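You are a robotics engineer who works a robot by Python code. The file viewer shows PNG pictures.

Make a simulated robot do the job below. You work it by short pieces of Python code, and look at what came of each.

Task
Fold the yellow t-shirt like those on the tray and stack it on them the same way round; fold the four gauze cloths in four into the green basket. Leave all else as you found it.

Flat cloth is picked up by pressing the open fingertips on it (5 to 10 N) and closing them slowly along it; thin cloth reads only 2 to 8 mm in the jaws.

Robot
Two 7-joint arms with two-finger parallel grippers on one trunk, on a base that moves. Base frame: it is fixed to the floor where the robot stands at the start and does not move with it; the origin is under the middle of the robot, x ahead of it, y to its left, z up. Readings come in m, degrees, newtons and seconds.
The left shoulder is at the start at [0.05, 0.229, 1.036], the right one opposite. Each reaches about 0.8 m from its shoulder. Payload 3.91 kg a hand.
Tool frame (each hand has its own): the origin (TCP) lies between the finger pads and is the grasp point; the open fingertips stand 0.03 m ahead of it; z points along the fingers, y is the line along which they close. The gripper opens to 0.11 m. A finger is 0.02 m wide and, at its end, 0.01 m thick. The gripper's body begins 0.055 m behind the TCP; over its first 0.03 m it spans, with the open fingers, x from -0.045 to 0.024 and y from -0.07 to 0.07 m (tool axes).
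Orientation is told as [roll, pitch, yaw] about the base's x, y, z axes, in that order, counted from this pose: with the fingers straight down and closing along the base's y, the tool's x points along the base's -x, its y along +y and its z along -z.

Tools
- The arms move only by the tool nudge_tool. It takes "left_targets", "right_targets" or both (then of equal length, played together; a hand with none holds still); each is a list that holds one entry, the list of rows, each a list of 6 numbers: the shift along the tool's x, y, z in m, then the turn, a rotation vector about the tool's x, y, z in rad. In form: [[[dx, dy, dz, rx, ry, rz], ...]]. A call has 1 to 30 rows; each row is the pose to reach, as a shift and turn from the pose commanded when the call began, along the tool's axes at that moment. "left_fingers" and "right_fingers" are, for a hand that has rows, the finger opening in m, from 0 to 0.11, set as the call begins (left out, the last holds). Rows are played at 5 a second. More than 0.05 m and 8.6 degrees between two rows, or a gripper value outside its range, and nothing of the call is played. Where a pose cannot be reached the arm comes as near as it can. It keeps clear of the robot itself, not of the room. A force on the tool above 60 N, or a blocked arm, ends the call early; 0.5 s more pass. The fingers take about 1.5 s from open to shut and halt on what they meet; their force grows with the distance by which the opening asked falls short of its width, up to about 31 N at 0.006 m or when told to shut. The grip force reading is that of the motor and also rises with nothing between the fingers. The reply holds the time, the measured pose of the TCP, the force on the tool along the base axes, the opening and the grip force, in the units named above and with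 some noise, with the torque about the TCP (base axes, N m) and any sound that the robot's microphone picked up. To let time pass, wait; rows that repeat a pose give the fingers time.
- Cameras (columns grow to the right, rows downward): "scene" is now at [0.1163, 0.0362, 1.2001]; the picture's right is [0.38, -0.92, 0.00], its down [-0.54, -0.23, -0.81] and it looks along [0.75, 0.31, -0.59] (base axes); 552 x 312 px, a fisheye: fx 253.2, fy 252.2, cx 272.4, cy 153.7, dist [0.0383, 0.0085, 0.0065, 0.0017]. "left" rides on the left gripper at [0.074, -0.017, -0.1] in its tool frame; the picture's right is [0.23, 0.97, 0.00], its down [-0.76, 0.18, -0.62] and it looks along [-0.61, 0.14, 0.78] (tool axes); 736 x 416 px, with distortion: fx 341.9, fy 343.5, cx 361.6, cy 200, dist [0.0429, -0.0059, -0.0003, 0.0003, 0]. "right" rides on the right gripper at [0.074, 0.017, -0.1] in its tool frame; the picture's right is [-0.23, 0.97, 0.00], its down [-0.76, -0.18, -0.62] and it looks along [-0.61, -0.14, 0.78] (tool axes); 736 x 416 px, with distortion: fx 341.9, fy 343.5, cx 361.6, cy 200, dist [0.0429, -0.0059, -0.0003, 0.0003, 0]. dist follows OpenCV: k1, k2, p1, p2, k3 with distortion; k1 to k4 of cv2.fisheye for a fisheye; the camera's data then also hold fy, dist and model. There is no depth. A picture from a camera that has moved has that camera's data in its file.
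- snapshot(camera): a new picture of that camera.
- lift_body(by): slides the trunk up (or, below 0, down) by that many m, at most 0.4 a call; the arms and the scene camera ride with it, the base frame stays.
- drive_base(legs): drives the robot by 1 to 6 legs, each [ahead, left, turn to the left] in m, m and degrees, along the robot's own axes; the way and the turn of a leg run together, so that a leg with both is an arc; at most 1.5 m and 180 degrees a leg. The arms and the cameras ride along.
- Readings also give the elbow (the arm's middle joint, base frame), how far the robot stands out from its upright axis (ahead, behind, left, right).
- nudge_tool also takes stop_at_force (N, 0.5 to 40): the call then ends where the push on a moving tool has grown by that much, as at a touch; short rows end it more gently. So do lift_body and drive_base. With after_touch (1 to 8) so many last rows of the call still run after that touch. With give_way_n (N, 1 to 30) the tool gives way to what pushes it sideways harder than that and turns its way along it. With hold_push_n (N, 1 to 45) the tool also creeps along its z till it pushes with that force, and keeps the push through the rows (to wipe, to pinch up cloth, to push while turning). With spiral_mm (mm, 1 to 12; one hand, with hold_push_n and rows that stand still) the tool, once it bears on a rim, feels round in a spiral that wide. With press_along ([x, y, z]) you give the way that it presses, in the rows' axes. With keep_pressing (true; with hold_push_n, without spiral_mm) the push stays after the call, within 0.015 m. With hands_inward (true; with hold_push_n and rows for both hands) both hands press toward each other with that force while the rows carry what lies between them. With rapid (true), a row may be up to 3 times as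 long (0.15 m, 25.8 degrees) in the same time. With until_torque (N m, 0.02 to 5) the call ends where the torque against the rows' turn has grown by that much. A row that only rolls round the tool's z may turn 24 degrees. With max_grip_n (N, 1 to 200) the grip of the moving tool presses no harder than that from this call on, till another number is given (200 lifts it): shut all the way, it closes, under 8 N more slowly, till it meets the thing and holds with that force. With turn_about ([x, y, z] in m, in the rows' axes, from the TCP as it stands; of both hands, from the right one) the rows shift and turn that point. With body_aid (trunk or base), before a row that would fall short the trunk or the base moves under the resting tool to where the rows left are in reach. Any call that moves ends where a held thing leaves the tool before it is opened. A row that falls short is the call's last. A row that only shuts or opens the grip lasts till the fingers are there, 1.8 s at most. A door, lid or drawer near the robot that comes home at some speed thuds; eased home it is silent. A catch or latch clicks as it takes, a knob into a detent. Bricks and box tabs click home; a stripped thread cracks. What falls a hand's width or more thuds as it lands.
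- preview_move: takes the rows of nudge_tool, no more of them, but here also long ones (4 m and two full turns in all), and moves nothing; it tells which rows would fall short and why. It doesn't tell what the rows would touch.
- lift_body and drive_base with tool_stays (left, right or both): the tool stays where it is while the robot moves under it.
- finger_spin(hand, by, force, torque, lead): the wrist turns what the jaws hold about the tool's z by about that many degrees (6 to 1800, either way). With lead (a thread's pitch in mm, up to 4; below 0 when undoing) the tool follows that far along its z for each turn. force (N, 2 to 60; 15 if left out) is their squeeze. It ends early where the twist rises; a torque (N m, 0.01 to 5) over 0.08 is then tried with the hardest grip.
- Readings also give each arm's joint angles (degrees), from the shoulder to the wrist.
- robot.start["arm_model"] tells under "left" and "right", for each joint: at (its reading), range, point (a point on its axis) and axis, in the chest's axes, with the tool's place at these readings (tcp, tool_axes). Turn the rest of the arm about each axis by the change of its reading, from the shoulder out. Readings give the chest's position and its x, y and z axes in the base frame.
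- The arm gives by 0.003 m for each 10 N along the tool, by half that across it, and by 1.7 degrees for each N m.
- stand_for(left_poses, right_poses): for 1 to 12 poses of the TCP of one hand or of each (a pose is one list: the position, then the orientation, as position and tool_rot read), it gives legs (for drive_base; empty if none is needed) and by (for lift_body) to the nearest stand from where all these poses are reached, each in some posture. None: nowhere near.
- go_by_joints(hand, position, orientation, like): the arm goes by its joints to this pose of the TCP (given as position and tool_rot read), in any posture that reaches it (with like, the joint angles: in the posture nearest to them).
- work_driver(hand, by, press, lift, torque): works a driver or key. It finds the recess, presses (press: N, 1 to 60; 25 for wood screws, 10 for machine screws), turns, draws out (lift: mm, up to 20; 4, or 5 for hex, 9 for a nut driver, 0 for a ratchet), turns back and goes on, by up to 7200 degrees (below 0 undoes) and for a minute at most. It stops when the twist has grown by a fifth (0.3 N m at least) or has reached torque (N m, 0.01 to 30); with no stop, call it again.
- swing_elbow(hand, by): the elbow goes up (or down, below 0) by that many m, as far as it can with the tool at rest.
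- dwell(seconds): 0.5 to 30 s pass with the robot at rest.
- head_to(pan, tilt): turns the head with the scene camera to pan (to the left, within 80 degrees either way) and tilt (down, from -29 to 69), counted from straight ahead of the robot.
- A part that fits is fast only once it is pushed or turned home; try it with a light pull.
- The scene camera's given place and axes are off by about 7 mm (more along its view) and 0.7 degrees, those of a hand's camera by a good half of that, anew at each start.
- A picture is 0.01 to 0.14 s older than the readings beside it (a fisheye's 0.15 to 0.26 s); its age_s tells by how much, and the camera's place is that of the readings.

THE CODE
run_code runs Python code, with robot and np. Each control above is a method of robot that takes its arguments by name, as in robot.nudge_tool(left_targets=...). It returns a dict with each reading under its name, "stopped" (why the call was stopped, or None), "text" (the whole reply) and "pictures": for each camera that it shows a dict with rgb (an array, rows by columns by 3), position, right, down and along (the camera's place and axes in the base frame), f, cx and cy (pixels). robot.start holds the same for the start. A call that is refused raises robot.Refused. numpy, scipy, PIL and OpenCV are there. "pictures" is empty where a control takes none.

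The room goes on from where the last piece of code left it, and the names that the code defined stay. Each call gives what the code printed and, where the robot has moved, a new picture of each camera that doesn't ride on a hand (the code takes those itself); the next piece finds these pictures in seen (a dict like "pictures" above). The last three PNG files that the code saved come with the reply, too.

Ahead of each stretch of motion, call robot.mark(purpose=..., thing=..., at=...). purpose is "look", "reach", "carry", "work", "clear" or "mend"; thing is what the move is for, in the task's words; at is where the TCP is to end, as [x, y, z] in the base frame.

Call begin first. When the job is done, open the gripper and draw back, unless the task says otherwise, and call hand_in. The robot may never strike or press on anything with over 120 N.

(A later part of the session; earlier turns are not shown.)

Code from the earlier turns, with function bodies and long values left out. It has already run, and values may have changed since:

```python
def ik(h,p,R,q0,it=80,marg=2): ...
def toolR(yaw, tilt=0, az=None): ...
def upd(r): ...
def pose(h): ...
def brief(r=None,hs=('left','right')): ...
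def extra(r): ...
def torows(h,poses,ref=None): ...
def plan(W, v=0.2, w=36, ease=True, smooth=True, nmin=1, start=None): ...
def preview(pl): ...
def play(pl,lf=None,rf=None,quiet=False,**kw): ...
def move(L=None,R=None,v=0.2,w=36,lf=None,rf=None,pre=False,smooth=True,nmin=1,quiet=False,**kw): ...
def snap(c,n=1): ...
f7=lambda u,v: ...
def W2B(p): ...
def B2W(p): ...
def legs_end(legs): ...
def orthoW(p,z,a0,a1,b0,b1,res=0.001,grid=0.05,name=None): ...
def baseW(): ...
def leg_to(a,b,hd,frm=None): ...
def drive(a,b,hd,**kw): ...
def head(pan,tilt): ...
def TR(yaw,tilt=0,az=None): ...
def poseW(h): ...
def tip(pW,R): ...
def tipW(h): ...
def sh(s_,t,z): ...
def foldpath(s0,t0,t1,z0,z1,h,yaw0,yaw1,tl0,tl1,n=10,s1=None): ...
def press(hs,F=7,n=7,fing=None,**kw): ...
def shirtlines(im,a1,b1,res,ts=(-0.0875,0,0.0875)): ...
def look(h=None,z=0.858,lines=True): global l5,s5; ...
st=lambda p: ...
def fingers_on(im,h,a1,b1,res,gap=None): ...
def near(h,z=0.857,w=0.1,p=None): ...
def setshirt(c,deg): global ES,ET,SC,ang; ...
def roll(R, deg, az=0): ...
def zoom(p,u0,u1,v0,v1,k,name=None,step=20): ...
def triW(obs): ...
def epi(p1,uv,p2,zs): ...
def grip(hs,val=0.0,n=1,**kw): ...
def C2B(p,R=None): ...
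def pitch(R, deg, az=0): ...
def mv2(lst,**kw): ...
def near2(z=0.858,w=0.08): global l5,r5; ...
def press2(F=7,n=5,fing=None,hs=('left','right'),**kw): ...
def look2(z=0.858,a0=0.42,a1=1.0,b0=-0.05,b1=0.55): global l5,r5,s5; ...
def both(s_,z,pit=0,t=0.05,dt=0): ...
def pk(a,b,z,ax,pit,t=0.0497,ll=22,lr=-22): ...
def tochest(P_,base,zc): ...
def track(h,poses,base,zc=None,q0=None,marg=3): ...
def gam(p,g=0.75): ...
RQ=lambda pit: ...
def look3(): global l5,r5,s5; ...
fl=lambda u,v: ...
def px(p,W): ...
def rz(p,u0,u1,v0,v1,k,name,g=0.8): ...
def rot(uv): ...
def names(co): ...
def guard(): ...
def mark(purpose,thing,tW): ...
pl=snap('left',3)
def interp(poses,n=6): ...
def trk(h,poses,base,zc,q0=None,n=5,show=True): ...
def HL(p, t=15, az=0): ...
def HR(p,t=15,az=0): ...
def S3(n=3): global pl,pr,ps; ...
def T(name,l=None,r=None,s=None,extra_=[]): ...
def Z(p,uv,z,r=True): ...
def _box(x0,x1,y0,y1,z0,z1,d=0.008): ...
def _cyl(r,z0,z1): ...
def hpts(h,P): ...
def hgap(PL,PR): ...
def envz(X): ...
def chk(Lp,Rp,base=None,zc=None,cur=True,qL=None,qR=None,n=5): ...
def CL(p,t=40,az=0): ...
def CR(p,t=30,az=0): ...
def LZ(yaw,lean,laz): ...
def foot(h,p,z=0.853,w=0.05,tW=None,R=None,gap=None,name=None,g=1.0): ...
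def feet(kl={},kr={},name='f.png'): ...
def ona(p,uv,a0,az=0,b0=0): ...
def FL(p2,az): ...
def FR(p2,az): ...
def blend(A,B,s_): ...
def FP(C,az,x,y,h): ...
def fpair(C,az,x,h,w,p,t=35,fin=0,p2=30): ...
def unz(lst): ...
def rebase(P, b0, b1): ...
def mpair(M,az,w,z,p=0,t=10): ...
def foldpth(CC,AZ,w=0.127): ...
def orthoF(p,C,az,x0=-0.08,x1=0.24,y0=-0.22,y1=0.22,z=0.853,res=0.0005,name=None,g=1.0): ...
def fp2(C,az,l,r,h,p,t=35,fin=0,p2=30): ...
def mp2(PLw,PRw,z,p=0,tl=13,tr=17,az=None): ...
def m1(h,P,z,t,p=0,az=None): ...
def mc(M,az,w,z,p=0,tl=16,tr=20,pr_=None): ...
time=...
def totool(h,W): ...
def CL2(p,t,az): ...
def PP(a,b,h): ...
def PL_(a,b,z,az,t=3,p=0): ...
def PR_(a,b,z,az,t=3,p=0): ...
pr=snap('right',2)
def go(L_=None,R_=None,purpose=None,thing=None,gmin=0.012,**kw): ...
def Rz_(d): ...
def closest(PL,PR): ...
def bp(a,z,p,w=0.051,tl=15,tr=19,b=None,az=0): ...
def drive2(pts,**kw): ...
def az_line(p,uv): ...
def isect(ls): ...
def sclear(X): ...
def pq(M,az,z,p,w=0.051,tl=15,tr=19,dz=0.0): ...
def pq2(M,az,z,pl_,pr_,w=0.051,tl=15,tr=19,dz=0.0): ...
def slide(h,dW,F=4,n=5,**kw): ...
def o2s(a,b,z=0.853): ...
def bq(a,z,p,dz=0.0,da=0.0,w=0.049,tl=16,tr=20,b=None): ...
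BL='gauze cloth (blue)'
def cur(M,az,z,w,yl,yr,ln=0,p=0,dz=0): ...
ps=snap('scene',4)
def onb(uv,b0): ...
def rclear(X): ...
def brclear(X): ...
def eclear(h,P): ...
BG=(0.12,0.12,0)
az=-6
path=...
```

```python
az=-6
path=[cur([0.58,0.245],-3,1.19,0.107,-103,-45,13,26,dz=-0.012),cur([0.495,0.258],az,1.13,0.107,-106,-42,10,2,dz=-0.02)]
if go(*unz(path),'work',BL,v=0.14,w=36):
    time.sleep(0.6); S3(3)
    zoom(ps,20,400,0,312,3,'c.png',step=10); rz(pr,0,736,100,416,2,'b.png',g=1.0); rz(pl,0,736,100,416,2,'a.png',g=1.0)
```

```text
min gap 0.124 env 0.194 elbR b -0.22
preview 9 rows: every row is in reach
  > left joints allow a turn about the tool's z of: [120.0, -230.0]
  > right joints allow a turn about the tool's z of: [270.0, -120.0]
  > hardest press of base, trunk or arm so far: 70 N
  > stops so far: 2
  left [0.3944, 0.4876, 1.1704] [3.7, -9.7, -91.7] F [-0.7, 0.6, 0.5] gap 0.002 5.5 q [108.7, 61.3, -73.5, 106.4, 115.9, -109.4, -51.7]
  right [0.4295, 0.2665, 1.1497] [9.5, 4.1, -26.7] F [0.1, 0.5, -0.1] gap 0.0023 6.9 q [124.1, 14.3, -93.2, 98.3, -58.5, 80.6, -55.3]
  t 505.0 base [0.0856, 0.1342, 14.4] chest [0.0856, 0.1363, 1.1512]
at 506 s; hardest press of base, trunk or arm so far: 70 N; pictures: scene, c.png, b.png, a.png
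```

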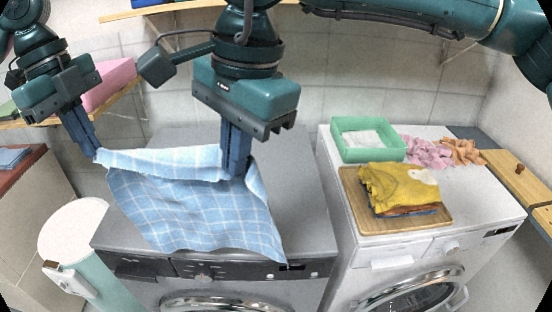

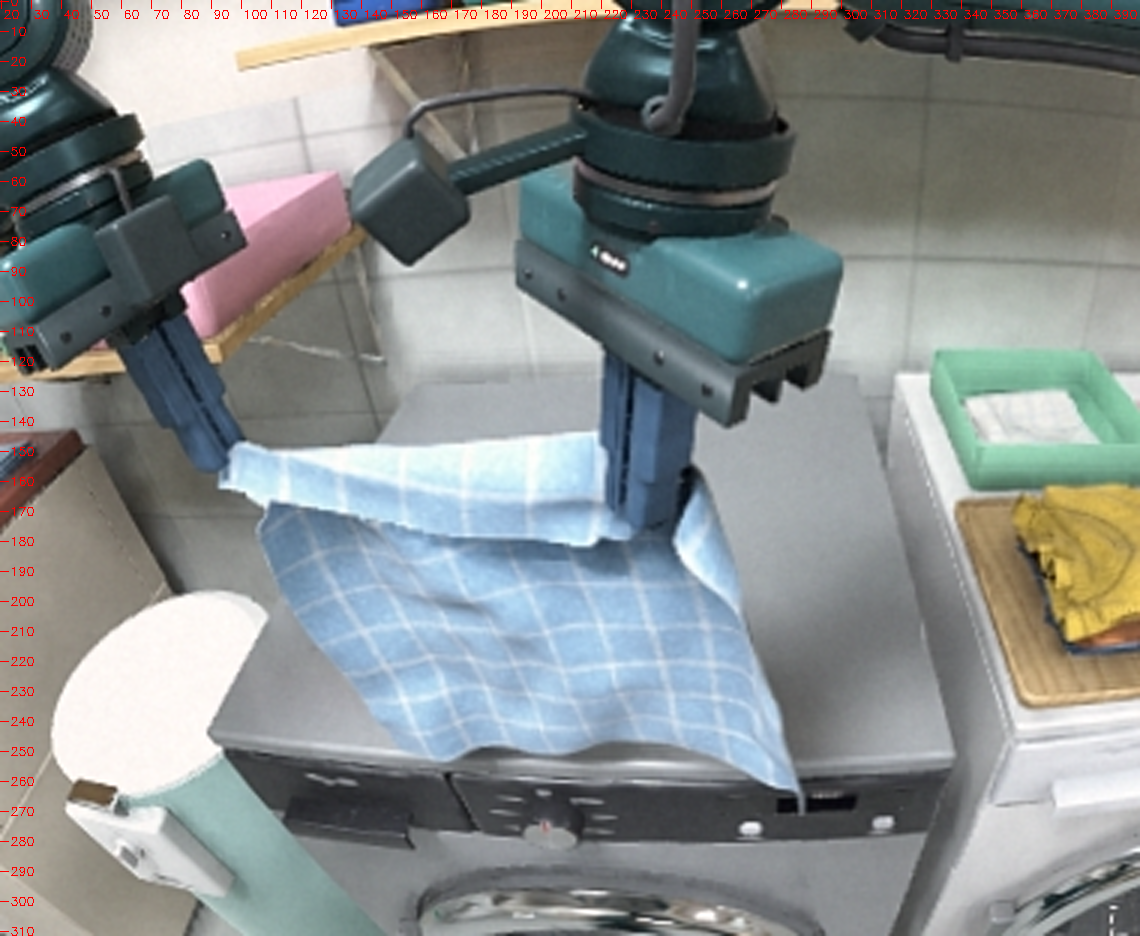

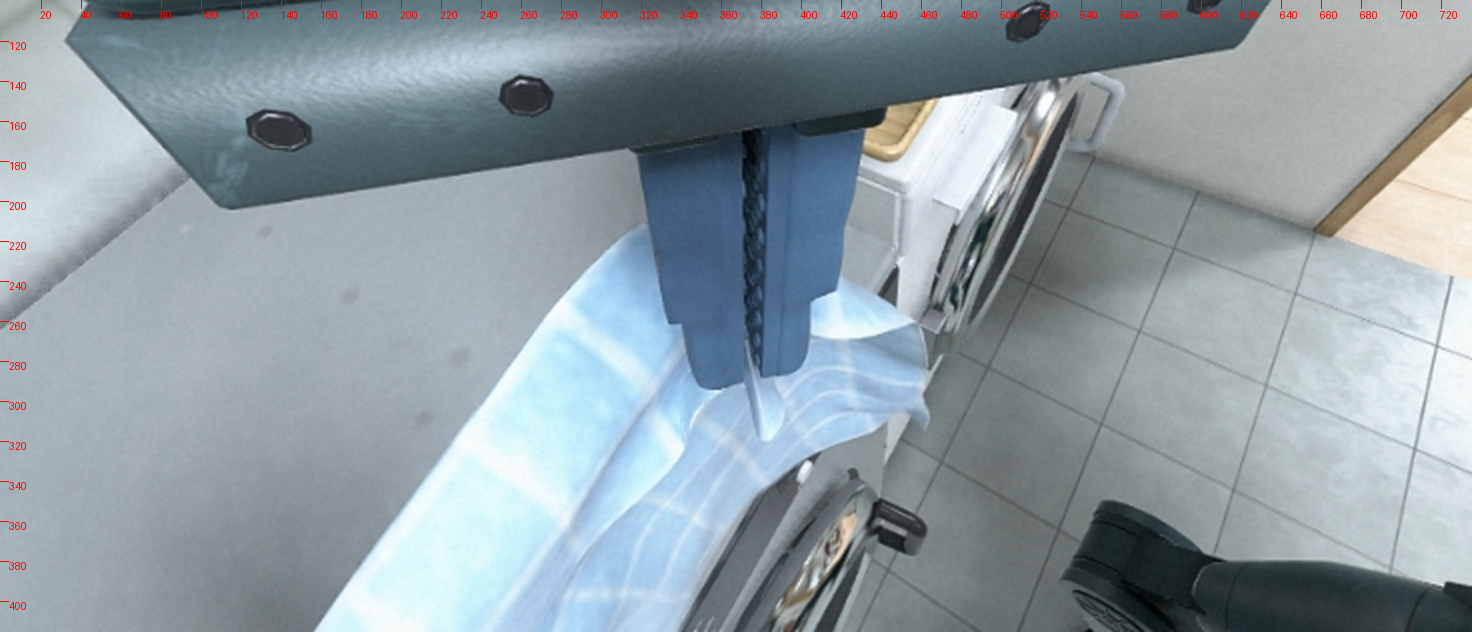

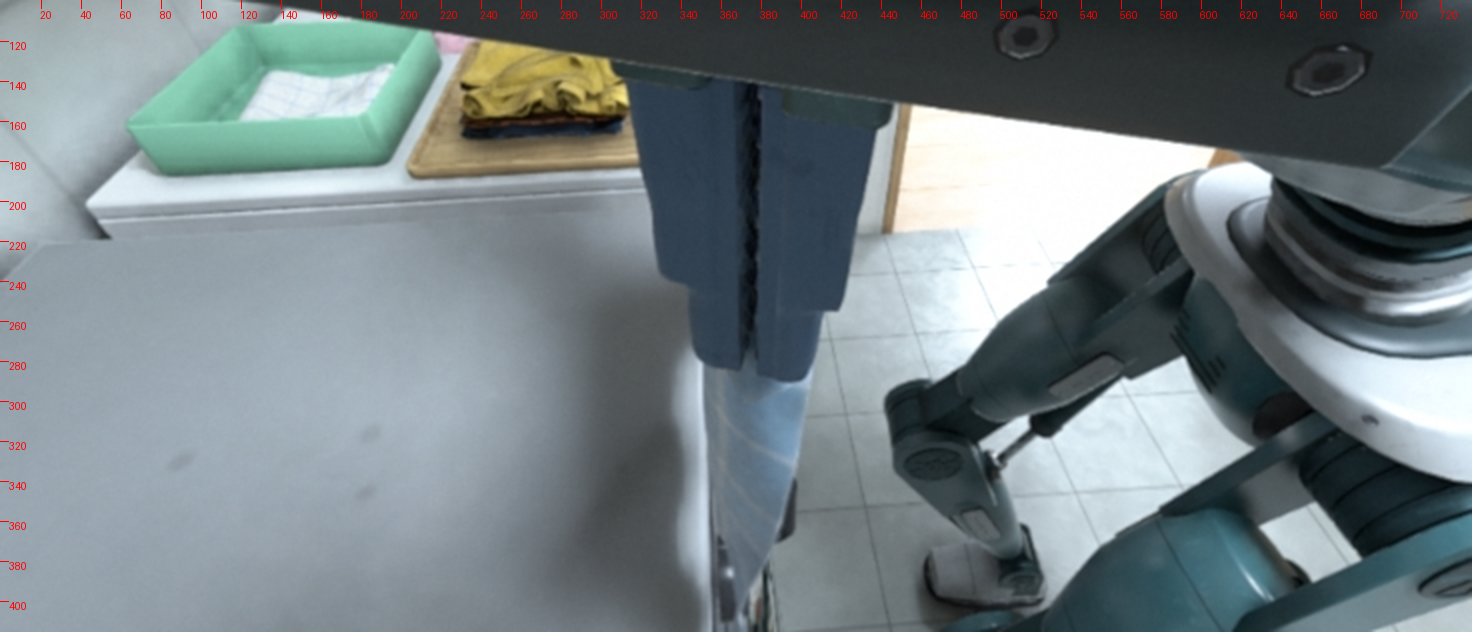

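```python
T('LR',r=(464,314),s=(286,271)); T('LR2',r=(458,306),s=(283,263)); T('tail',r=(382,318),s=(229,179)); T('right edge',r=(460,262),s=(266,203))
for a0 in (0.50,0.52): print(a0,[np.round(ona(ps,uv,a0),3) for uv in ((163,253),(200,251),(235,248))])
print(tipW('left'),tipW('right'))
zoom(ps,70,300,120,280,6,'c.png',step=10)
```

```text
LR [0.4578 0.0858 0.9166] [0.0037, 0.0037]
LR2 [0.4635 0.0899 0.9367] [0.0019, 0.0019]
tail [0.4721 0.1634 1.1158] [0.0053, 0.0053]
right edge [0.4593 0.1158 1.0887] [0.0022, 0.0022]
0.5 [array([0.5  , 0.322, 0.898]), array([0.5  , 0.241, 0.915]), array([0.5  , 0.173, 0.93 ])]
0.52 [array([0.52 , 0.338, 0.865]), array([0.52 , 0.251, 0.884]), array([0.52 , 0.178, 0.9  ])]
[0.5063 0.3653 1.1409] [0.485  0.1531 1.1202]
at 506 s; hardest press of base, trunk or arm so far: 70 N; pictures: c.png
```

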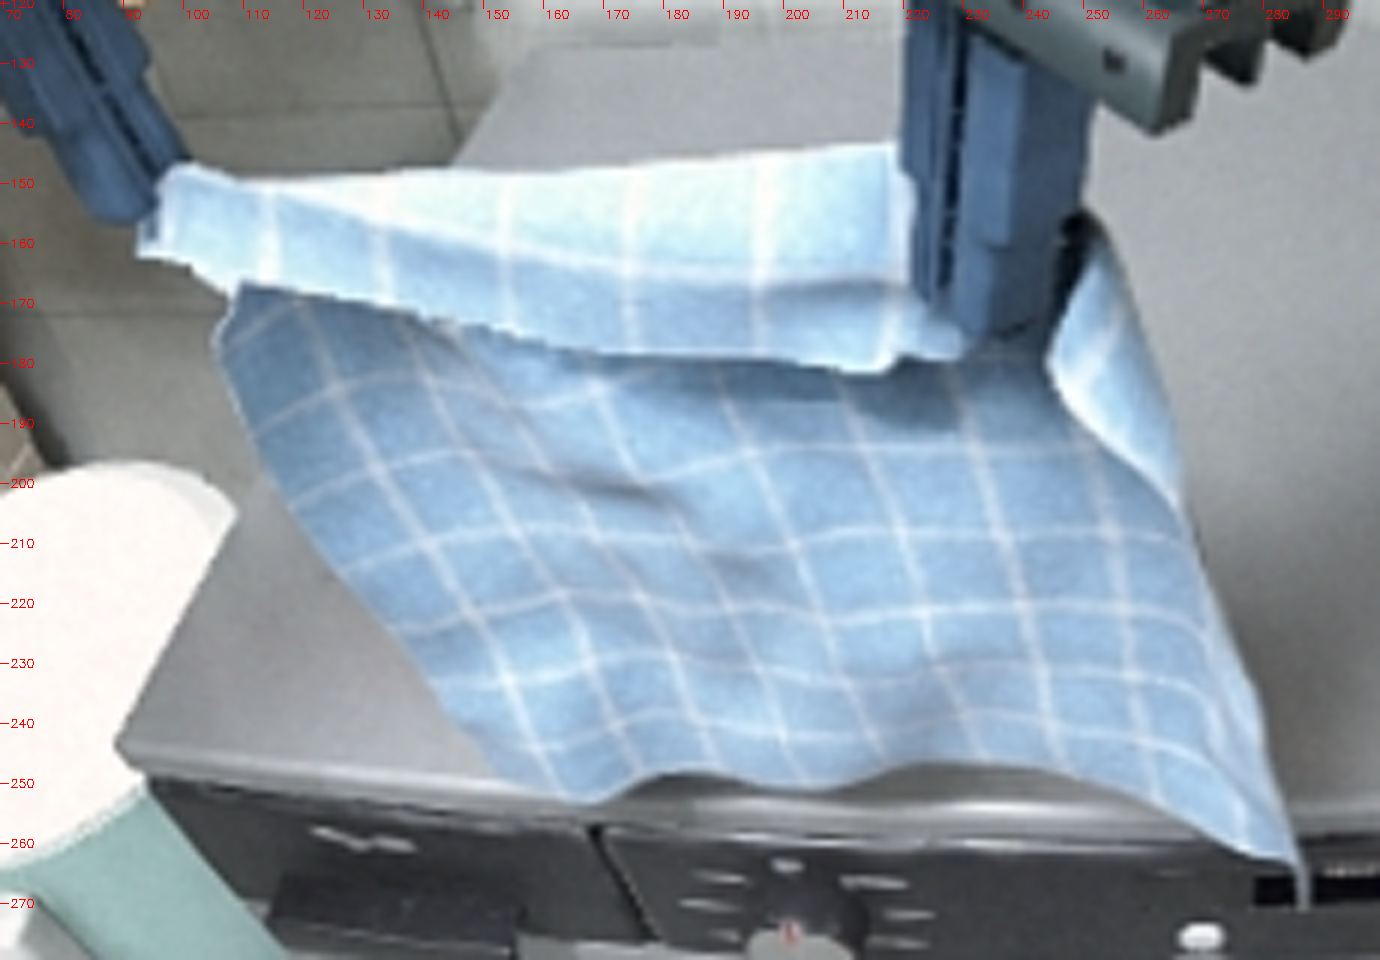

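```python
def two(l,r,yl=-100,yr=-42,ln=10,p=2,az=-3):
    return tip(l,pitch(LZ(yl,ln,az-90),p,az)),tip(r,pitch(LZ(yr,ln,az+90),p,az))
path=[two([0.503,0.362,1.10],[0.488,0.153,1.062]),two([0.52,0.36,1.058],[0.505,0.152,1.012]),two([0.565,0.36,1.02],[0.548,0.15,0.98]),two([0.62,0.36,0.97],[0.598,0.148,0.945])]
if go(*unz(path),'work',BL,v=0.1,w=36):
    time.sleep(0.3); S3(4)
    zoom(ps,70,330,100,300,5,'c.png',step=10); rz(pr,0,736,100,416,2,'b.png',g=1.0); rz(pl,0,736,100,416,2,'a.png',g=1.0)
```

```text
min gap 0.113 env 0.163 elbR b -0.18
preview 14 rows: every row is in reach
  > left joints allow a turn about the tool's z of: [110.0, -230.0]
  > right joints allow a turn about the tool's z of: [270.0, -100.0]
  > hardest press of base, trunk or arm so far: 70 N
  > stops so far: 2
  left [0.5052, 0.5112, 0.9988] [3.1, -9.5, -85.6] F [-0.7, 0.4, 0.4] gap 0.002 4.7 q [92.5, 53.6, -87.2, 92.7, 98.4, -87.4, -60.2]
  right [0.5396, 0.2898, 0.9742] [8.9, 4.9, -26.7] F [0.0, 0.3, -0.3] gap 0.0023 7.0 q [104.3, 10.0, -107.3, 83.6, -72.4, 67.3, -69.6]
  t 510.9 base [0.0856, 0.1342, 14.4] chest [0.0856, 0.1362, 1.1507]
at 511 s; hardest press of base, trunk or arm so far: 70 N; pictures: scene, c.png, b.png, a.png
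```

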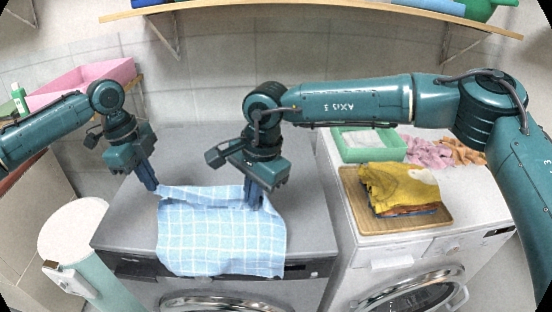

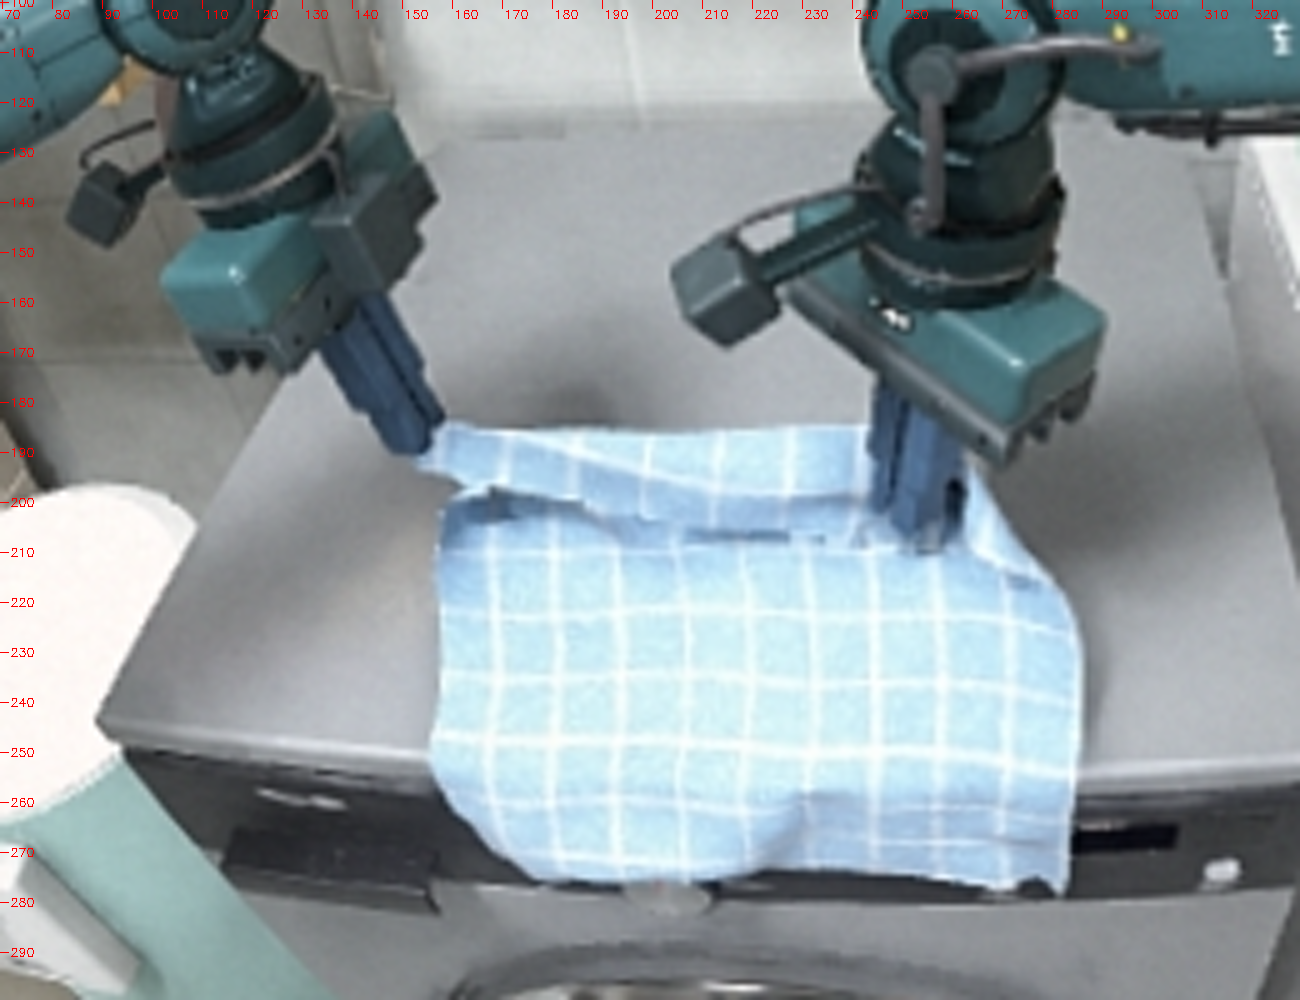

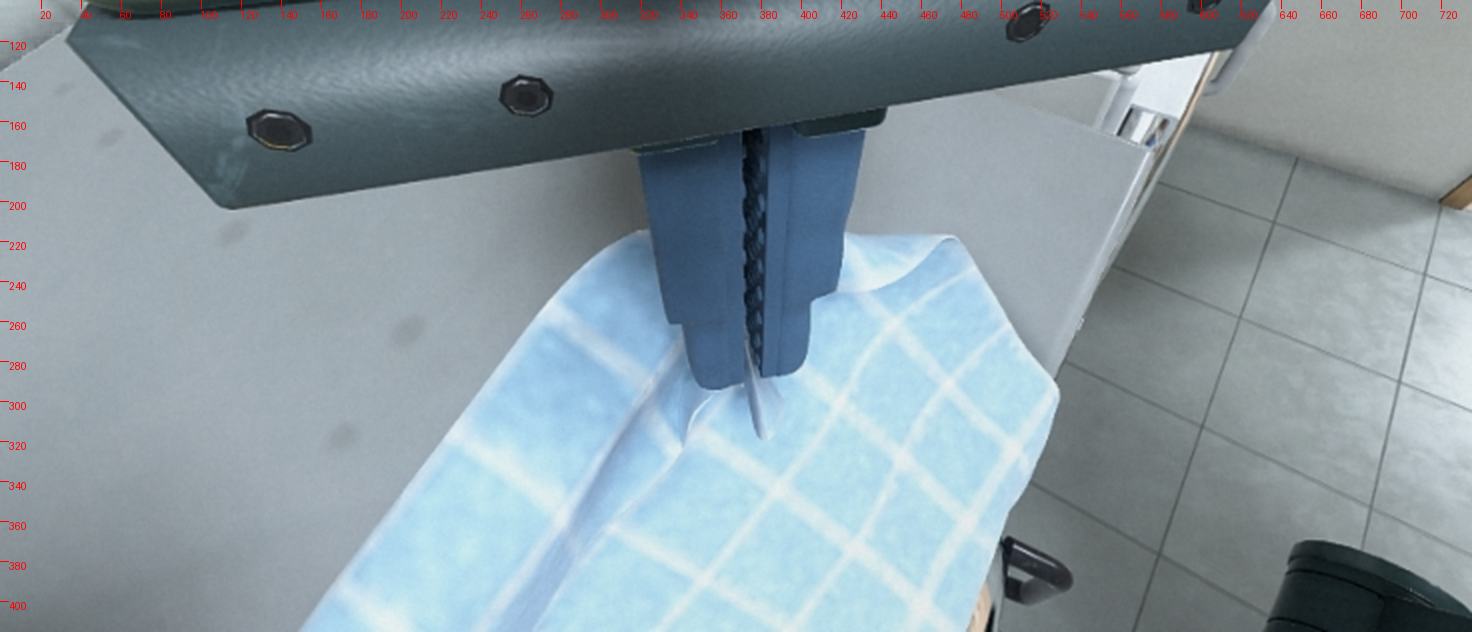

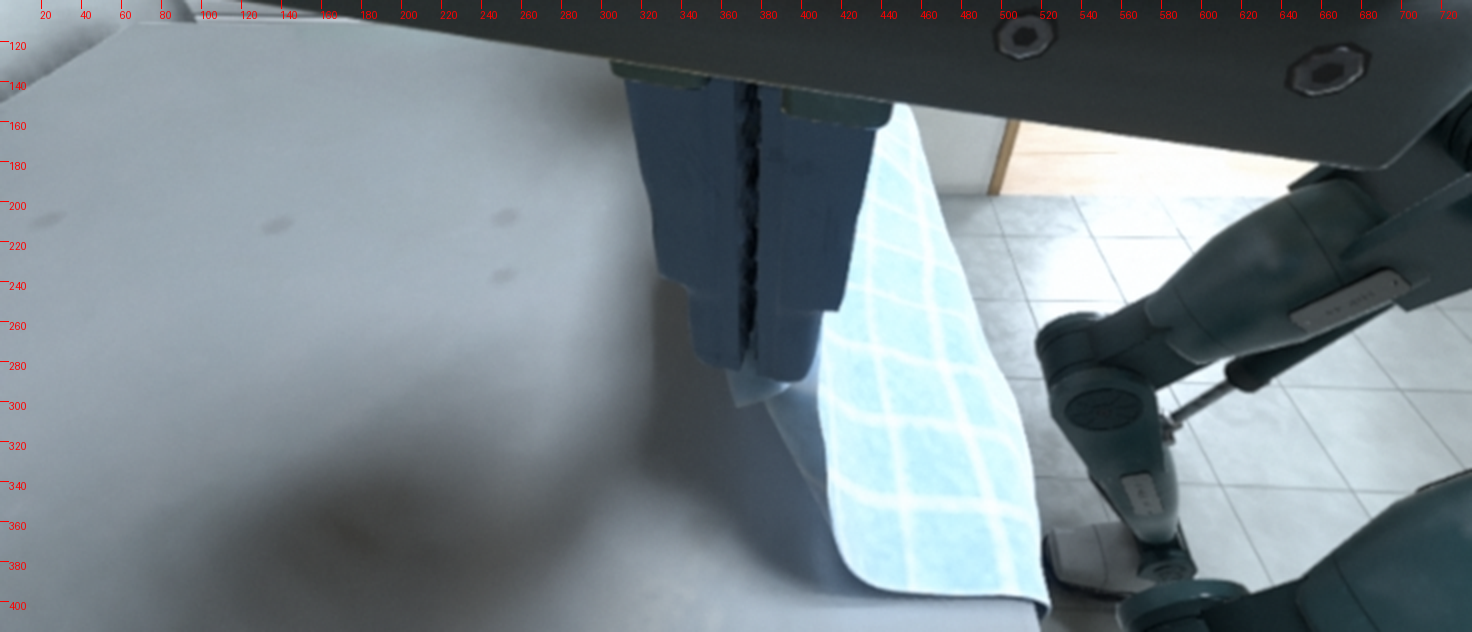

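```python
path=[two([0.672,0.36,0.968],[0.652,0.148,0.945])]
if go(*unz(path),'work',BL,v=0.08,w=36):
    time.sleep(0.3); S3(4)
    zoom(ps,110,330,140,300,6,'c.png',step=10); rz(pr,0,736,100,416,2,'b.png',g=1.3); rz(pl,0,736,100,416,2,'a.png',g=1.3)
```

```text
min gap 0.119 env 0.157 elbR b -0.16
preview 5 rows: every row is in reach
  > left joints allow a turn about the tool's z of: [100.0, -240.0]
  > right joints allow a turn about the tool's z of: [270.0, -90.0]
  > hardest press of base, trunk or arm so far: 70 N
  > stops so far: 2
  left [0.5559, 0.5243, 0.9977] [3.4, -9.5, -85.6] F [-0.9, 0.4, 0.4] gap 0.002 5.3 q [91.7, 45.4, -86.3, 77.5, 97.6, -88.2, -67.2]
  right [0.5921, 0.3038, 0.9743] [9.2, 4.7, -26.6] F [0.3, 0.1, -0.3] gap 0.0023 6.5 q [101.0, 5.6, -105.9, 67.7, -70.9, 70.9, -80.3]
  t 512.4 base [0.0856, 0.1342, 14.4] chest [0.0856, 0.1361, 1.1507]
at 513 s; hardest press of base, trunk or arm so far: 70 N; pictures: scene, c.png, b.png, a.png
```

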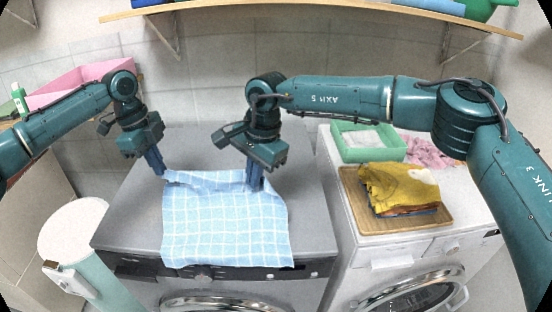

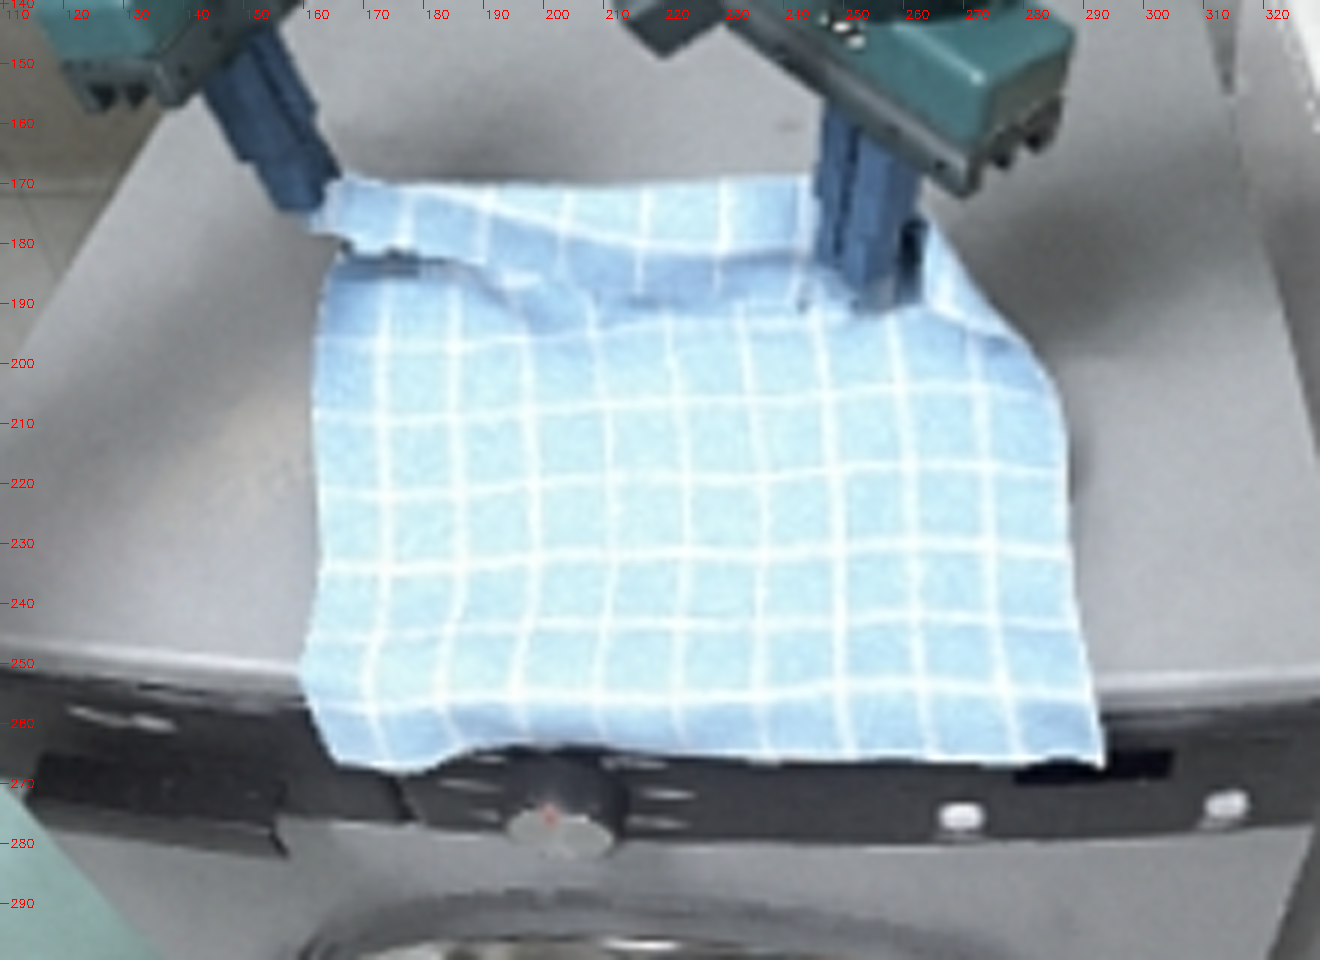

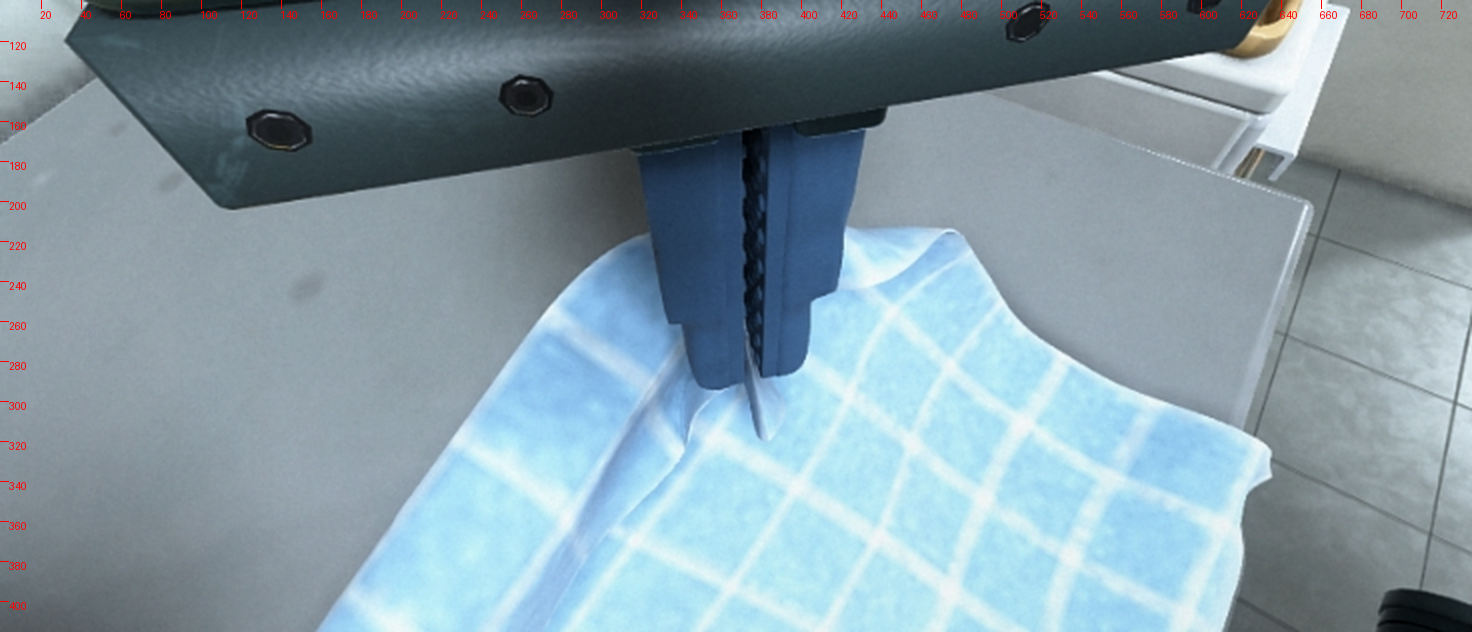

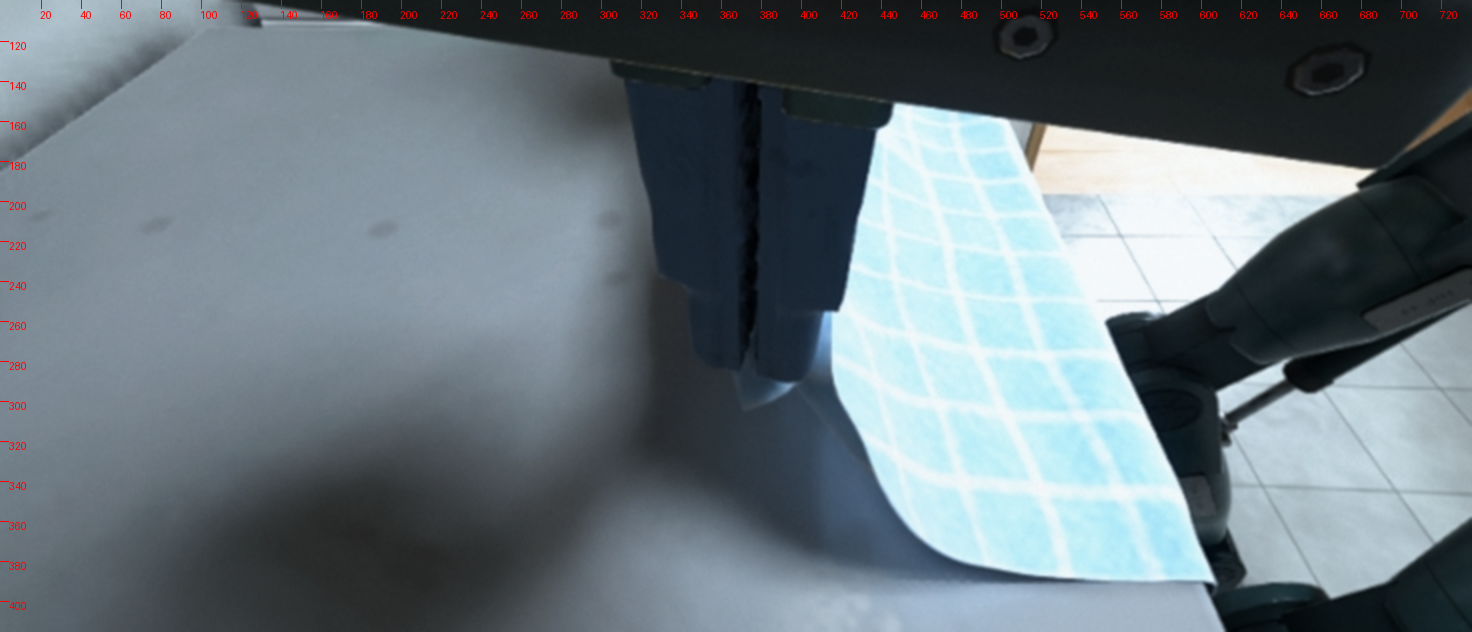

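```python
T('LR',r=(635,338),s=(293,268))
for uv in ((160,252),(162,246),(173,245),(275,243),(289,243),(287,231),(163,234)): print(uv,np.round(Z(ps,uv,0.853,r=False),3))
print(np.round(Z(pl,(606,390),0.853),3),np.round(Z(pl,(578,389),0.853),3),np.round(Z(pr,(622,314),0.853),3),np.round(Z(pr,(575,298),0.853),3))
print('tail L',totool('left',T('tailL',l=(371,304),s=(161,178))))
print('tail R',T('tailR',r=(382,319),s=(252,192)))
```

```text
LR [0.5177 0.0621 0.822 ] [0.001, 0.001]
(160, 252) [0.529 0.352 0.853]
(162, 246) [0.546 0.352 0.853]
(173, 245) [0.551 0.327 0.853]
(275, 243) [0.565 0.099 0.853]
(289, 243) [0.564 0.069 0.853]
(287, 231) [0.598 0.072 0.853]
(163, 234) [0.58  0.36  0.853]
[0.529 0.357 0.853] [0.546 0.357 0.853] [0.537 0.067 0.853] [0.562 0.072 0.853]
tailL [0.6727 0.3663 0.9477] [0.0007, 0.0007]
tail L [ 0.0099 -0.0019  0.049 ]
tailR [0.6405 0.1551 0.9328] [0.0071, 0.0071]
tail R [0.6405 0.1551 0.9328]
at 513 s; hardest press of base, trunk or arm so far: 70 N; pictures: none, as the robot has not moved
```

```python
path=[two([0.625,0.357,0.958],[0.608,0.145,0.938]),two([0.568,0.353,0.922],[0.56,0.141,0.91],ln=7,p=0),two([0.53,0.35,0.885],[0.532,0.138,0.882],ln=4,p=0)]
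if go(*unz(path),'work',BL,v=0.1,w=36):
    time.sleep(0.3); S3(4)
    zoom(ps,110,330,170,300,6,'c.png',step=10); rz(pr,0,736,100,416,2,'b.png',g=1.3); rz(pl,0,736,100,416,2,'a.png',g=1.3)
```

```text
min gap 0.093 env 0.110 elbR b -0.16
preview 10 rows: every row is in reach
  > left joints allow a turn about the tool's z of: [120.0, -210.0]
  > right joints allow a turn about the tool's z of: [260.0, -110.0]
  > hardest press of base, trunk or arm so far: 70 N
  > stops so far: 2
  left [0.4226, 0.476, 0.915] [0.4, -4.3, -85.3] F [-0.8, 0.7, 0.3] gap 0.002 4.9 q [84.4, 60.7, -92.2, 114.1, 87.5, -81.4, -46.2]
  right [0.4791, 0.2679, 0.9123] [3.0, 2.6, -27.2] F [0.6, 0.9, 0.4] gap 0.0023 6.8 q [102.4, 8.4, -113.3, 94.8, -78.1, 64.1, -57.1]
  t 515.6 base [0.0856, 0.1342, 14.4] chest [0.0853, 0.1364, 1.1515]
at 516 s; hardest press of base, trunk or arm so far: 70 N; pictures: scene, c.png, b.png, a.png
```

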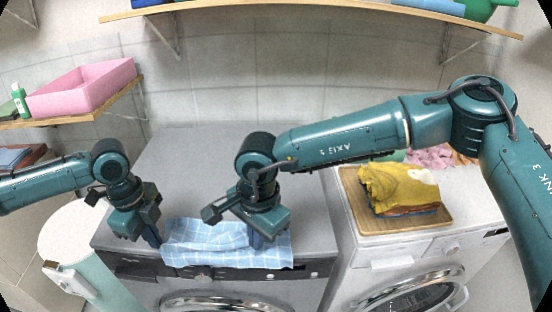

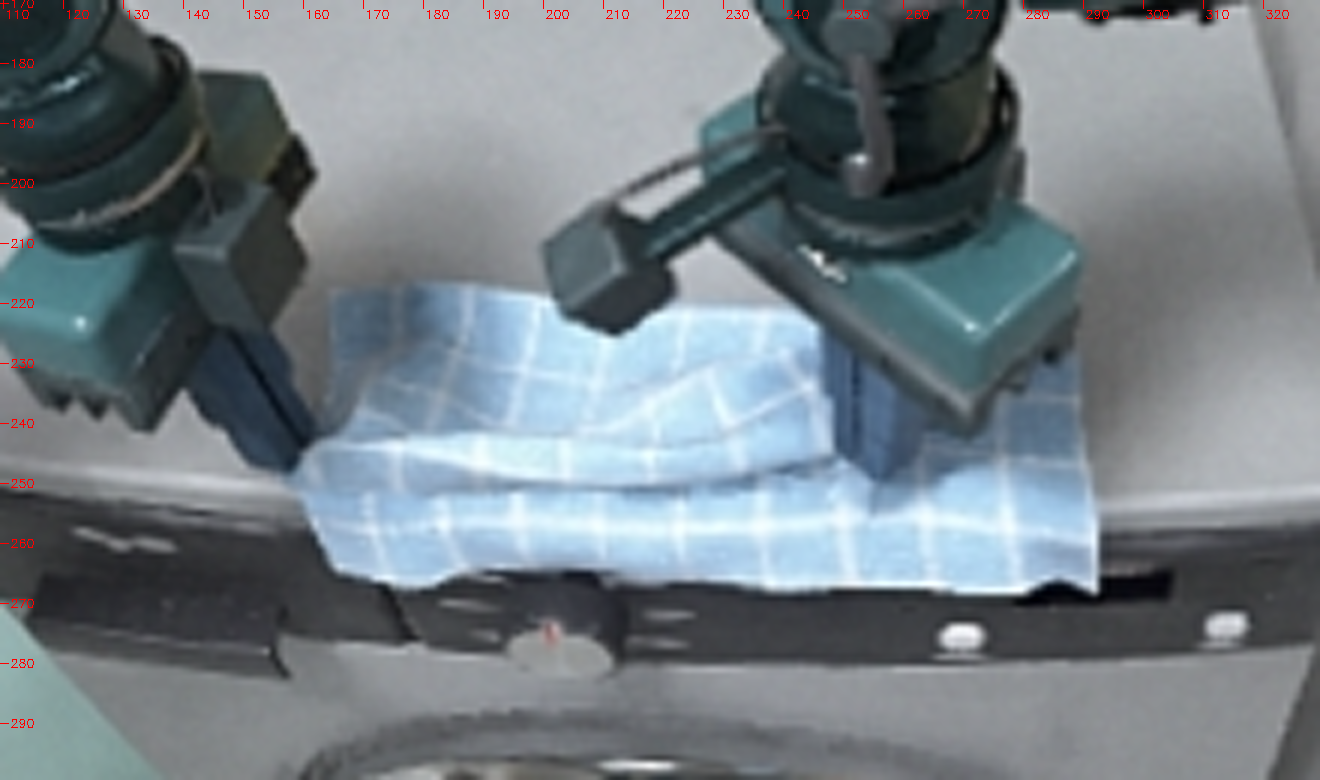

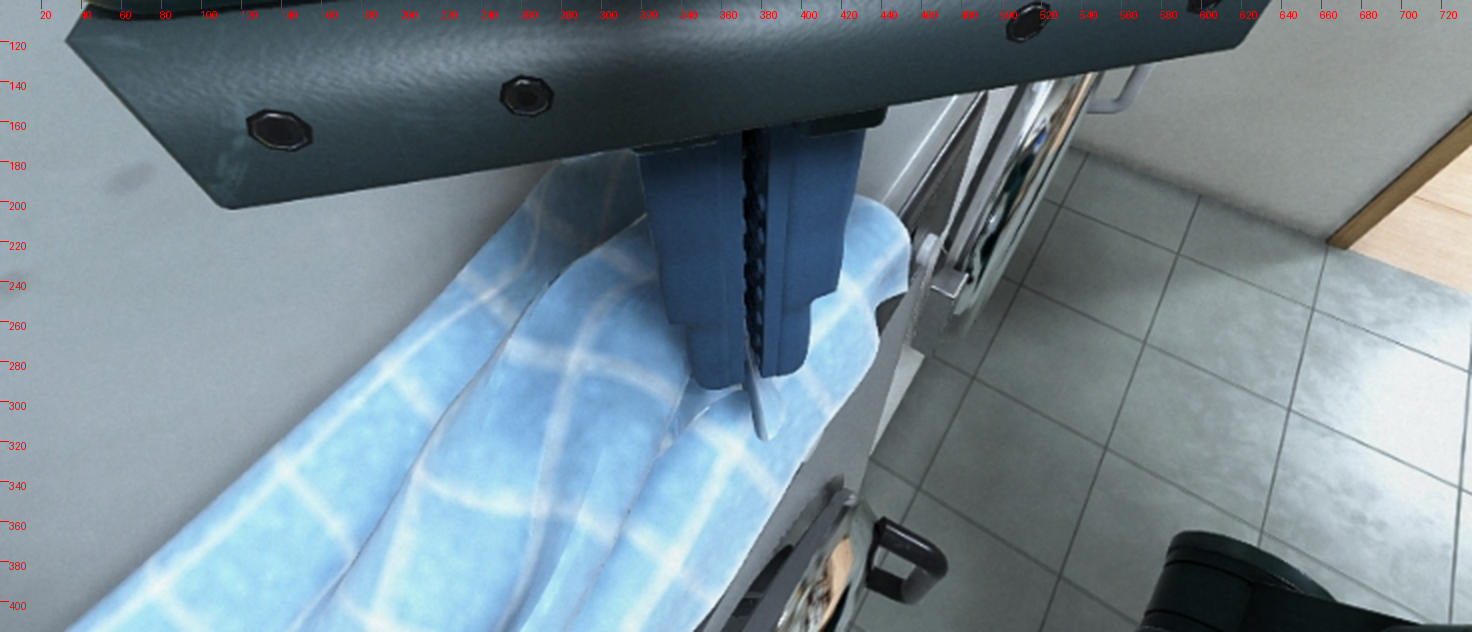

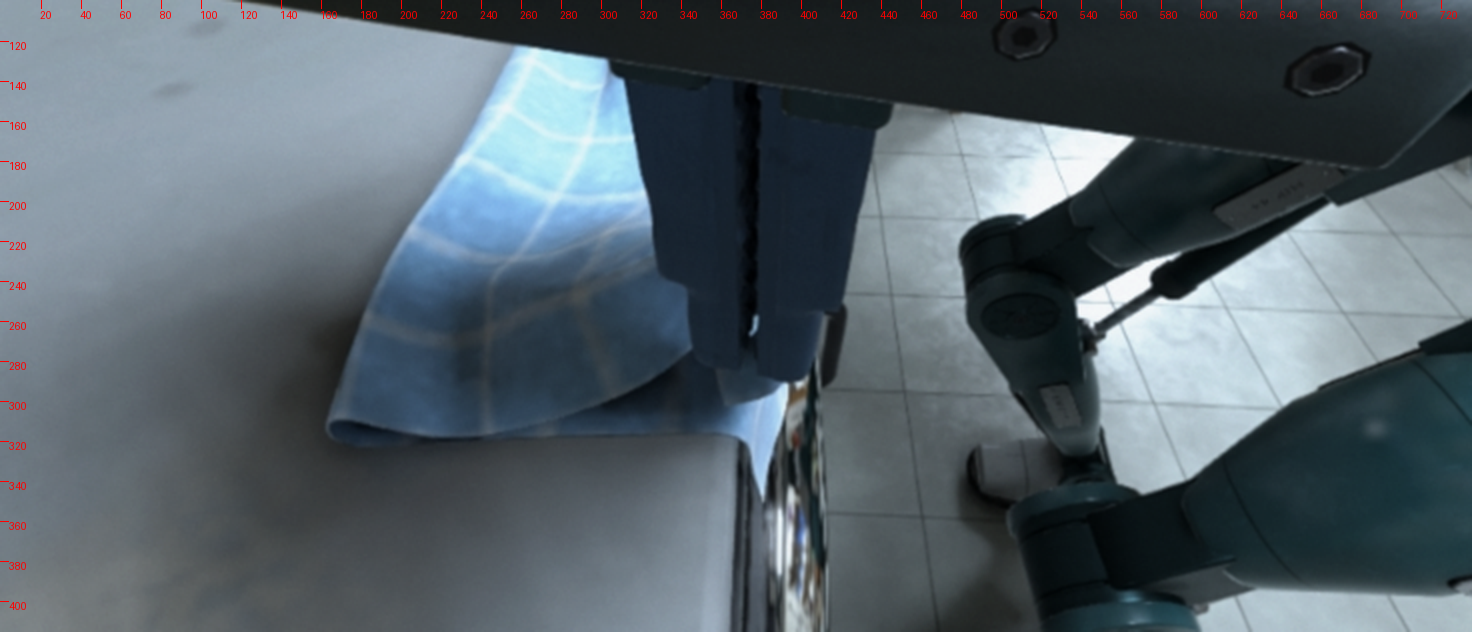

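```python
RRc=TR(-42,0)
ok=go(None,[tip([0.555,0.137,0.868],RRc)],'mend',BL,v=0.06)
if ok:
    go(None,[tip([0.553,0.13,0.872],RRc),tip([0.548,0.115,0.885],RRc),tip([0.55,0.095,0.93],RRc)],'mend',BL,v=0.04,rf=0.034)
    time.sleep(0.3); S3(4)
    zoom(ps,200,330,180,290,9,'c.png',step=10); rz(pr,150,550,140,416,3,'b.png',g=1.3); foot('right',pr,w=0.08,name='a.png',g=1.3)
```

```text
min gap 0.081 env 0.102 elbR b -0.15
preview 4 rows: every row is in reach
  > right joints allow a turn about the tool's z of: [250.0, -110.0]
  > hardest press of base, trunk or arm so far: 70 N
  > stops so far: 2
  right [0.5017, 0.2741, 0.8983] [-0.3, -0.1, -27.2] F [0.0, 1.4, 0.7] gap 0.0023 6.2 q [100.4, 4.5, -114.5, 86.5, -77.2, 67.8, -61.4]
  t 516.8 base [0.0856, 0.1342, 14.4] chest [0.0854, 0.1365, 1.1515]
min gap 0.082 env 0.102 elbR b -0.18
preview 11 rows: every row is in reach
  > right joints allow a turn about the tool's z of: [260.0, -110.0]
  > hardest press of base, trunk or arm so far: 70 N
  > stops so far: 2
  right [0.508, 0.2322, 0.9591] [0.1, 0.2, -27.2] F [0.2, 0.5, 0.2] gap 0.0342 0.1 q [108.0, 13.6, -112.1, 95.2, -73.1, 71.3, -63.2]
  t 520.1 base [0.0856, 0.1342, 14.4] chest [0.0854, 0.1363, 1.1514]
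at 520 s; hardest press of base, trunk or arm so far: 70 N; pictures: scene, c.png, b.png, a.png
```

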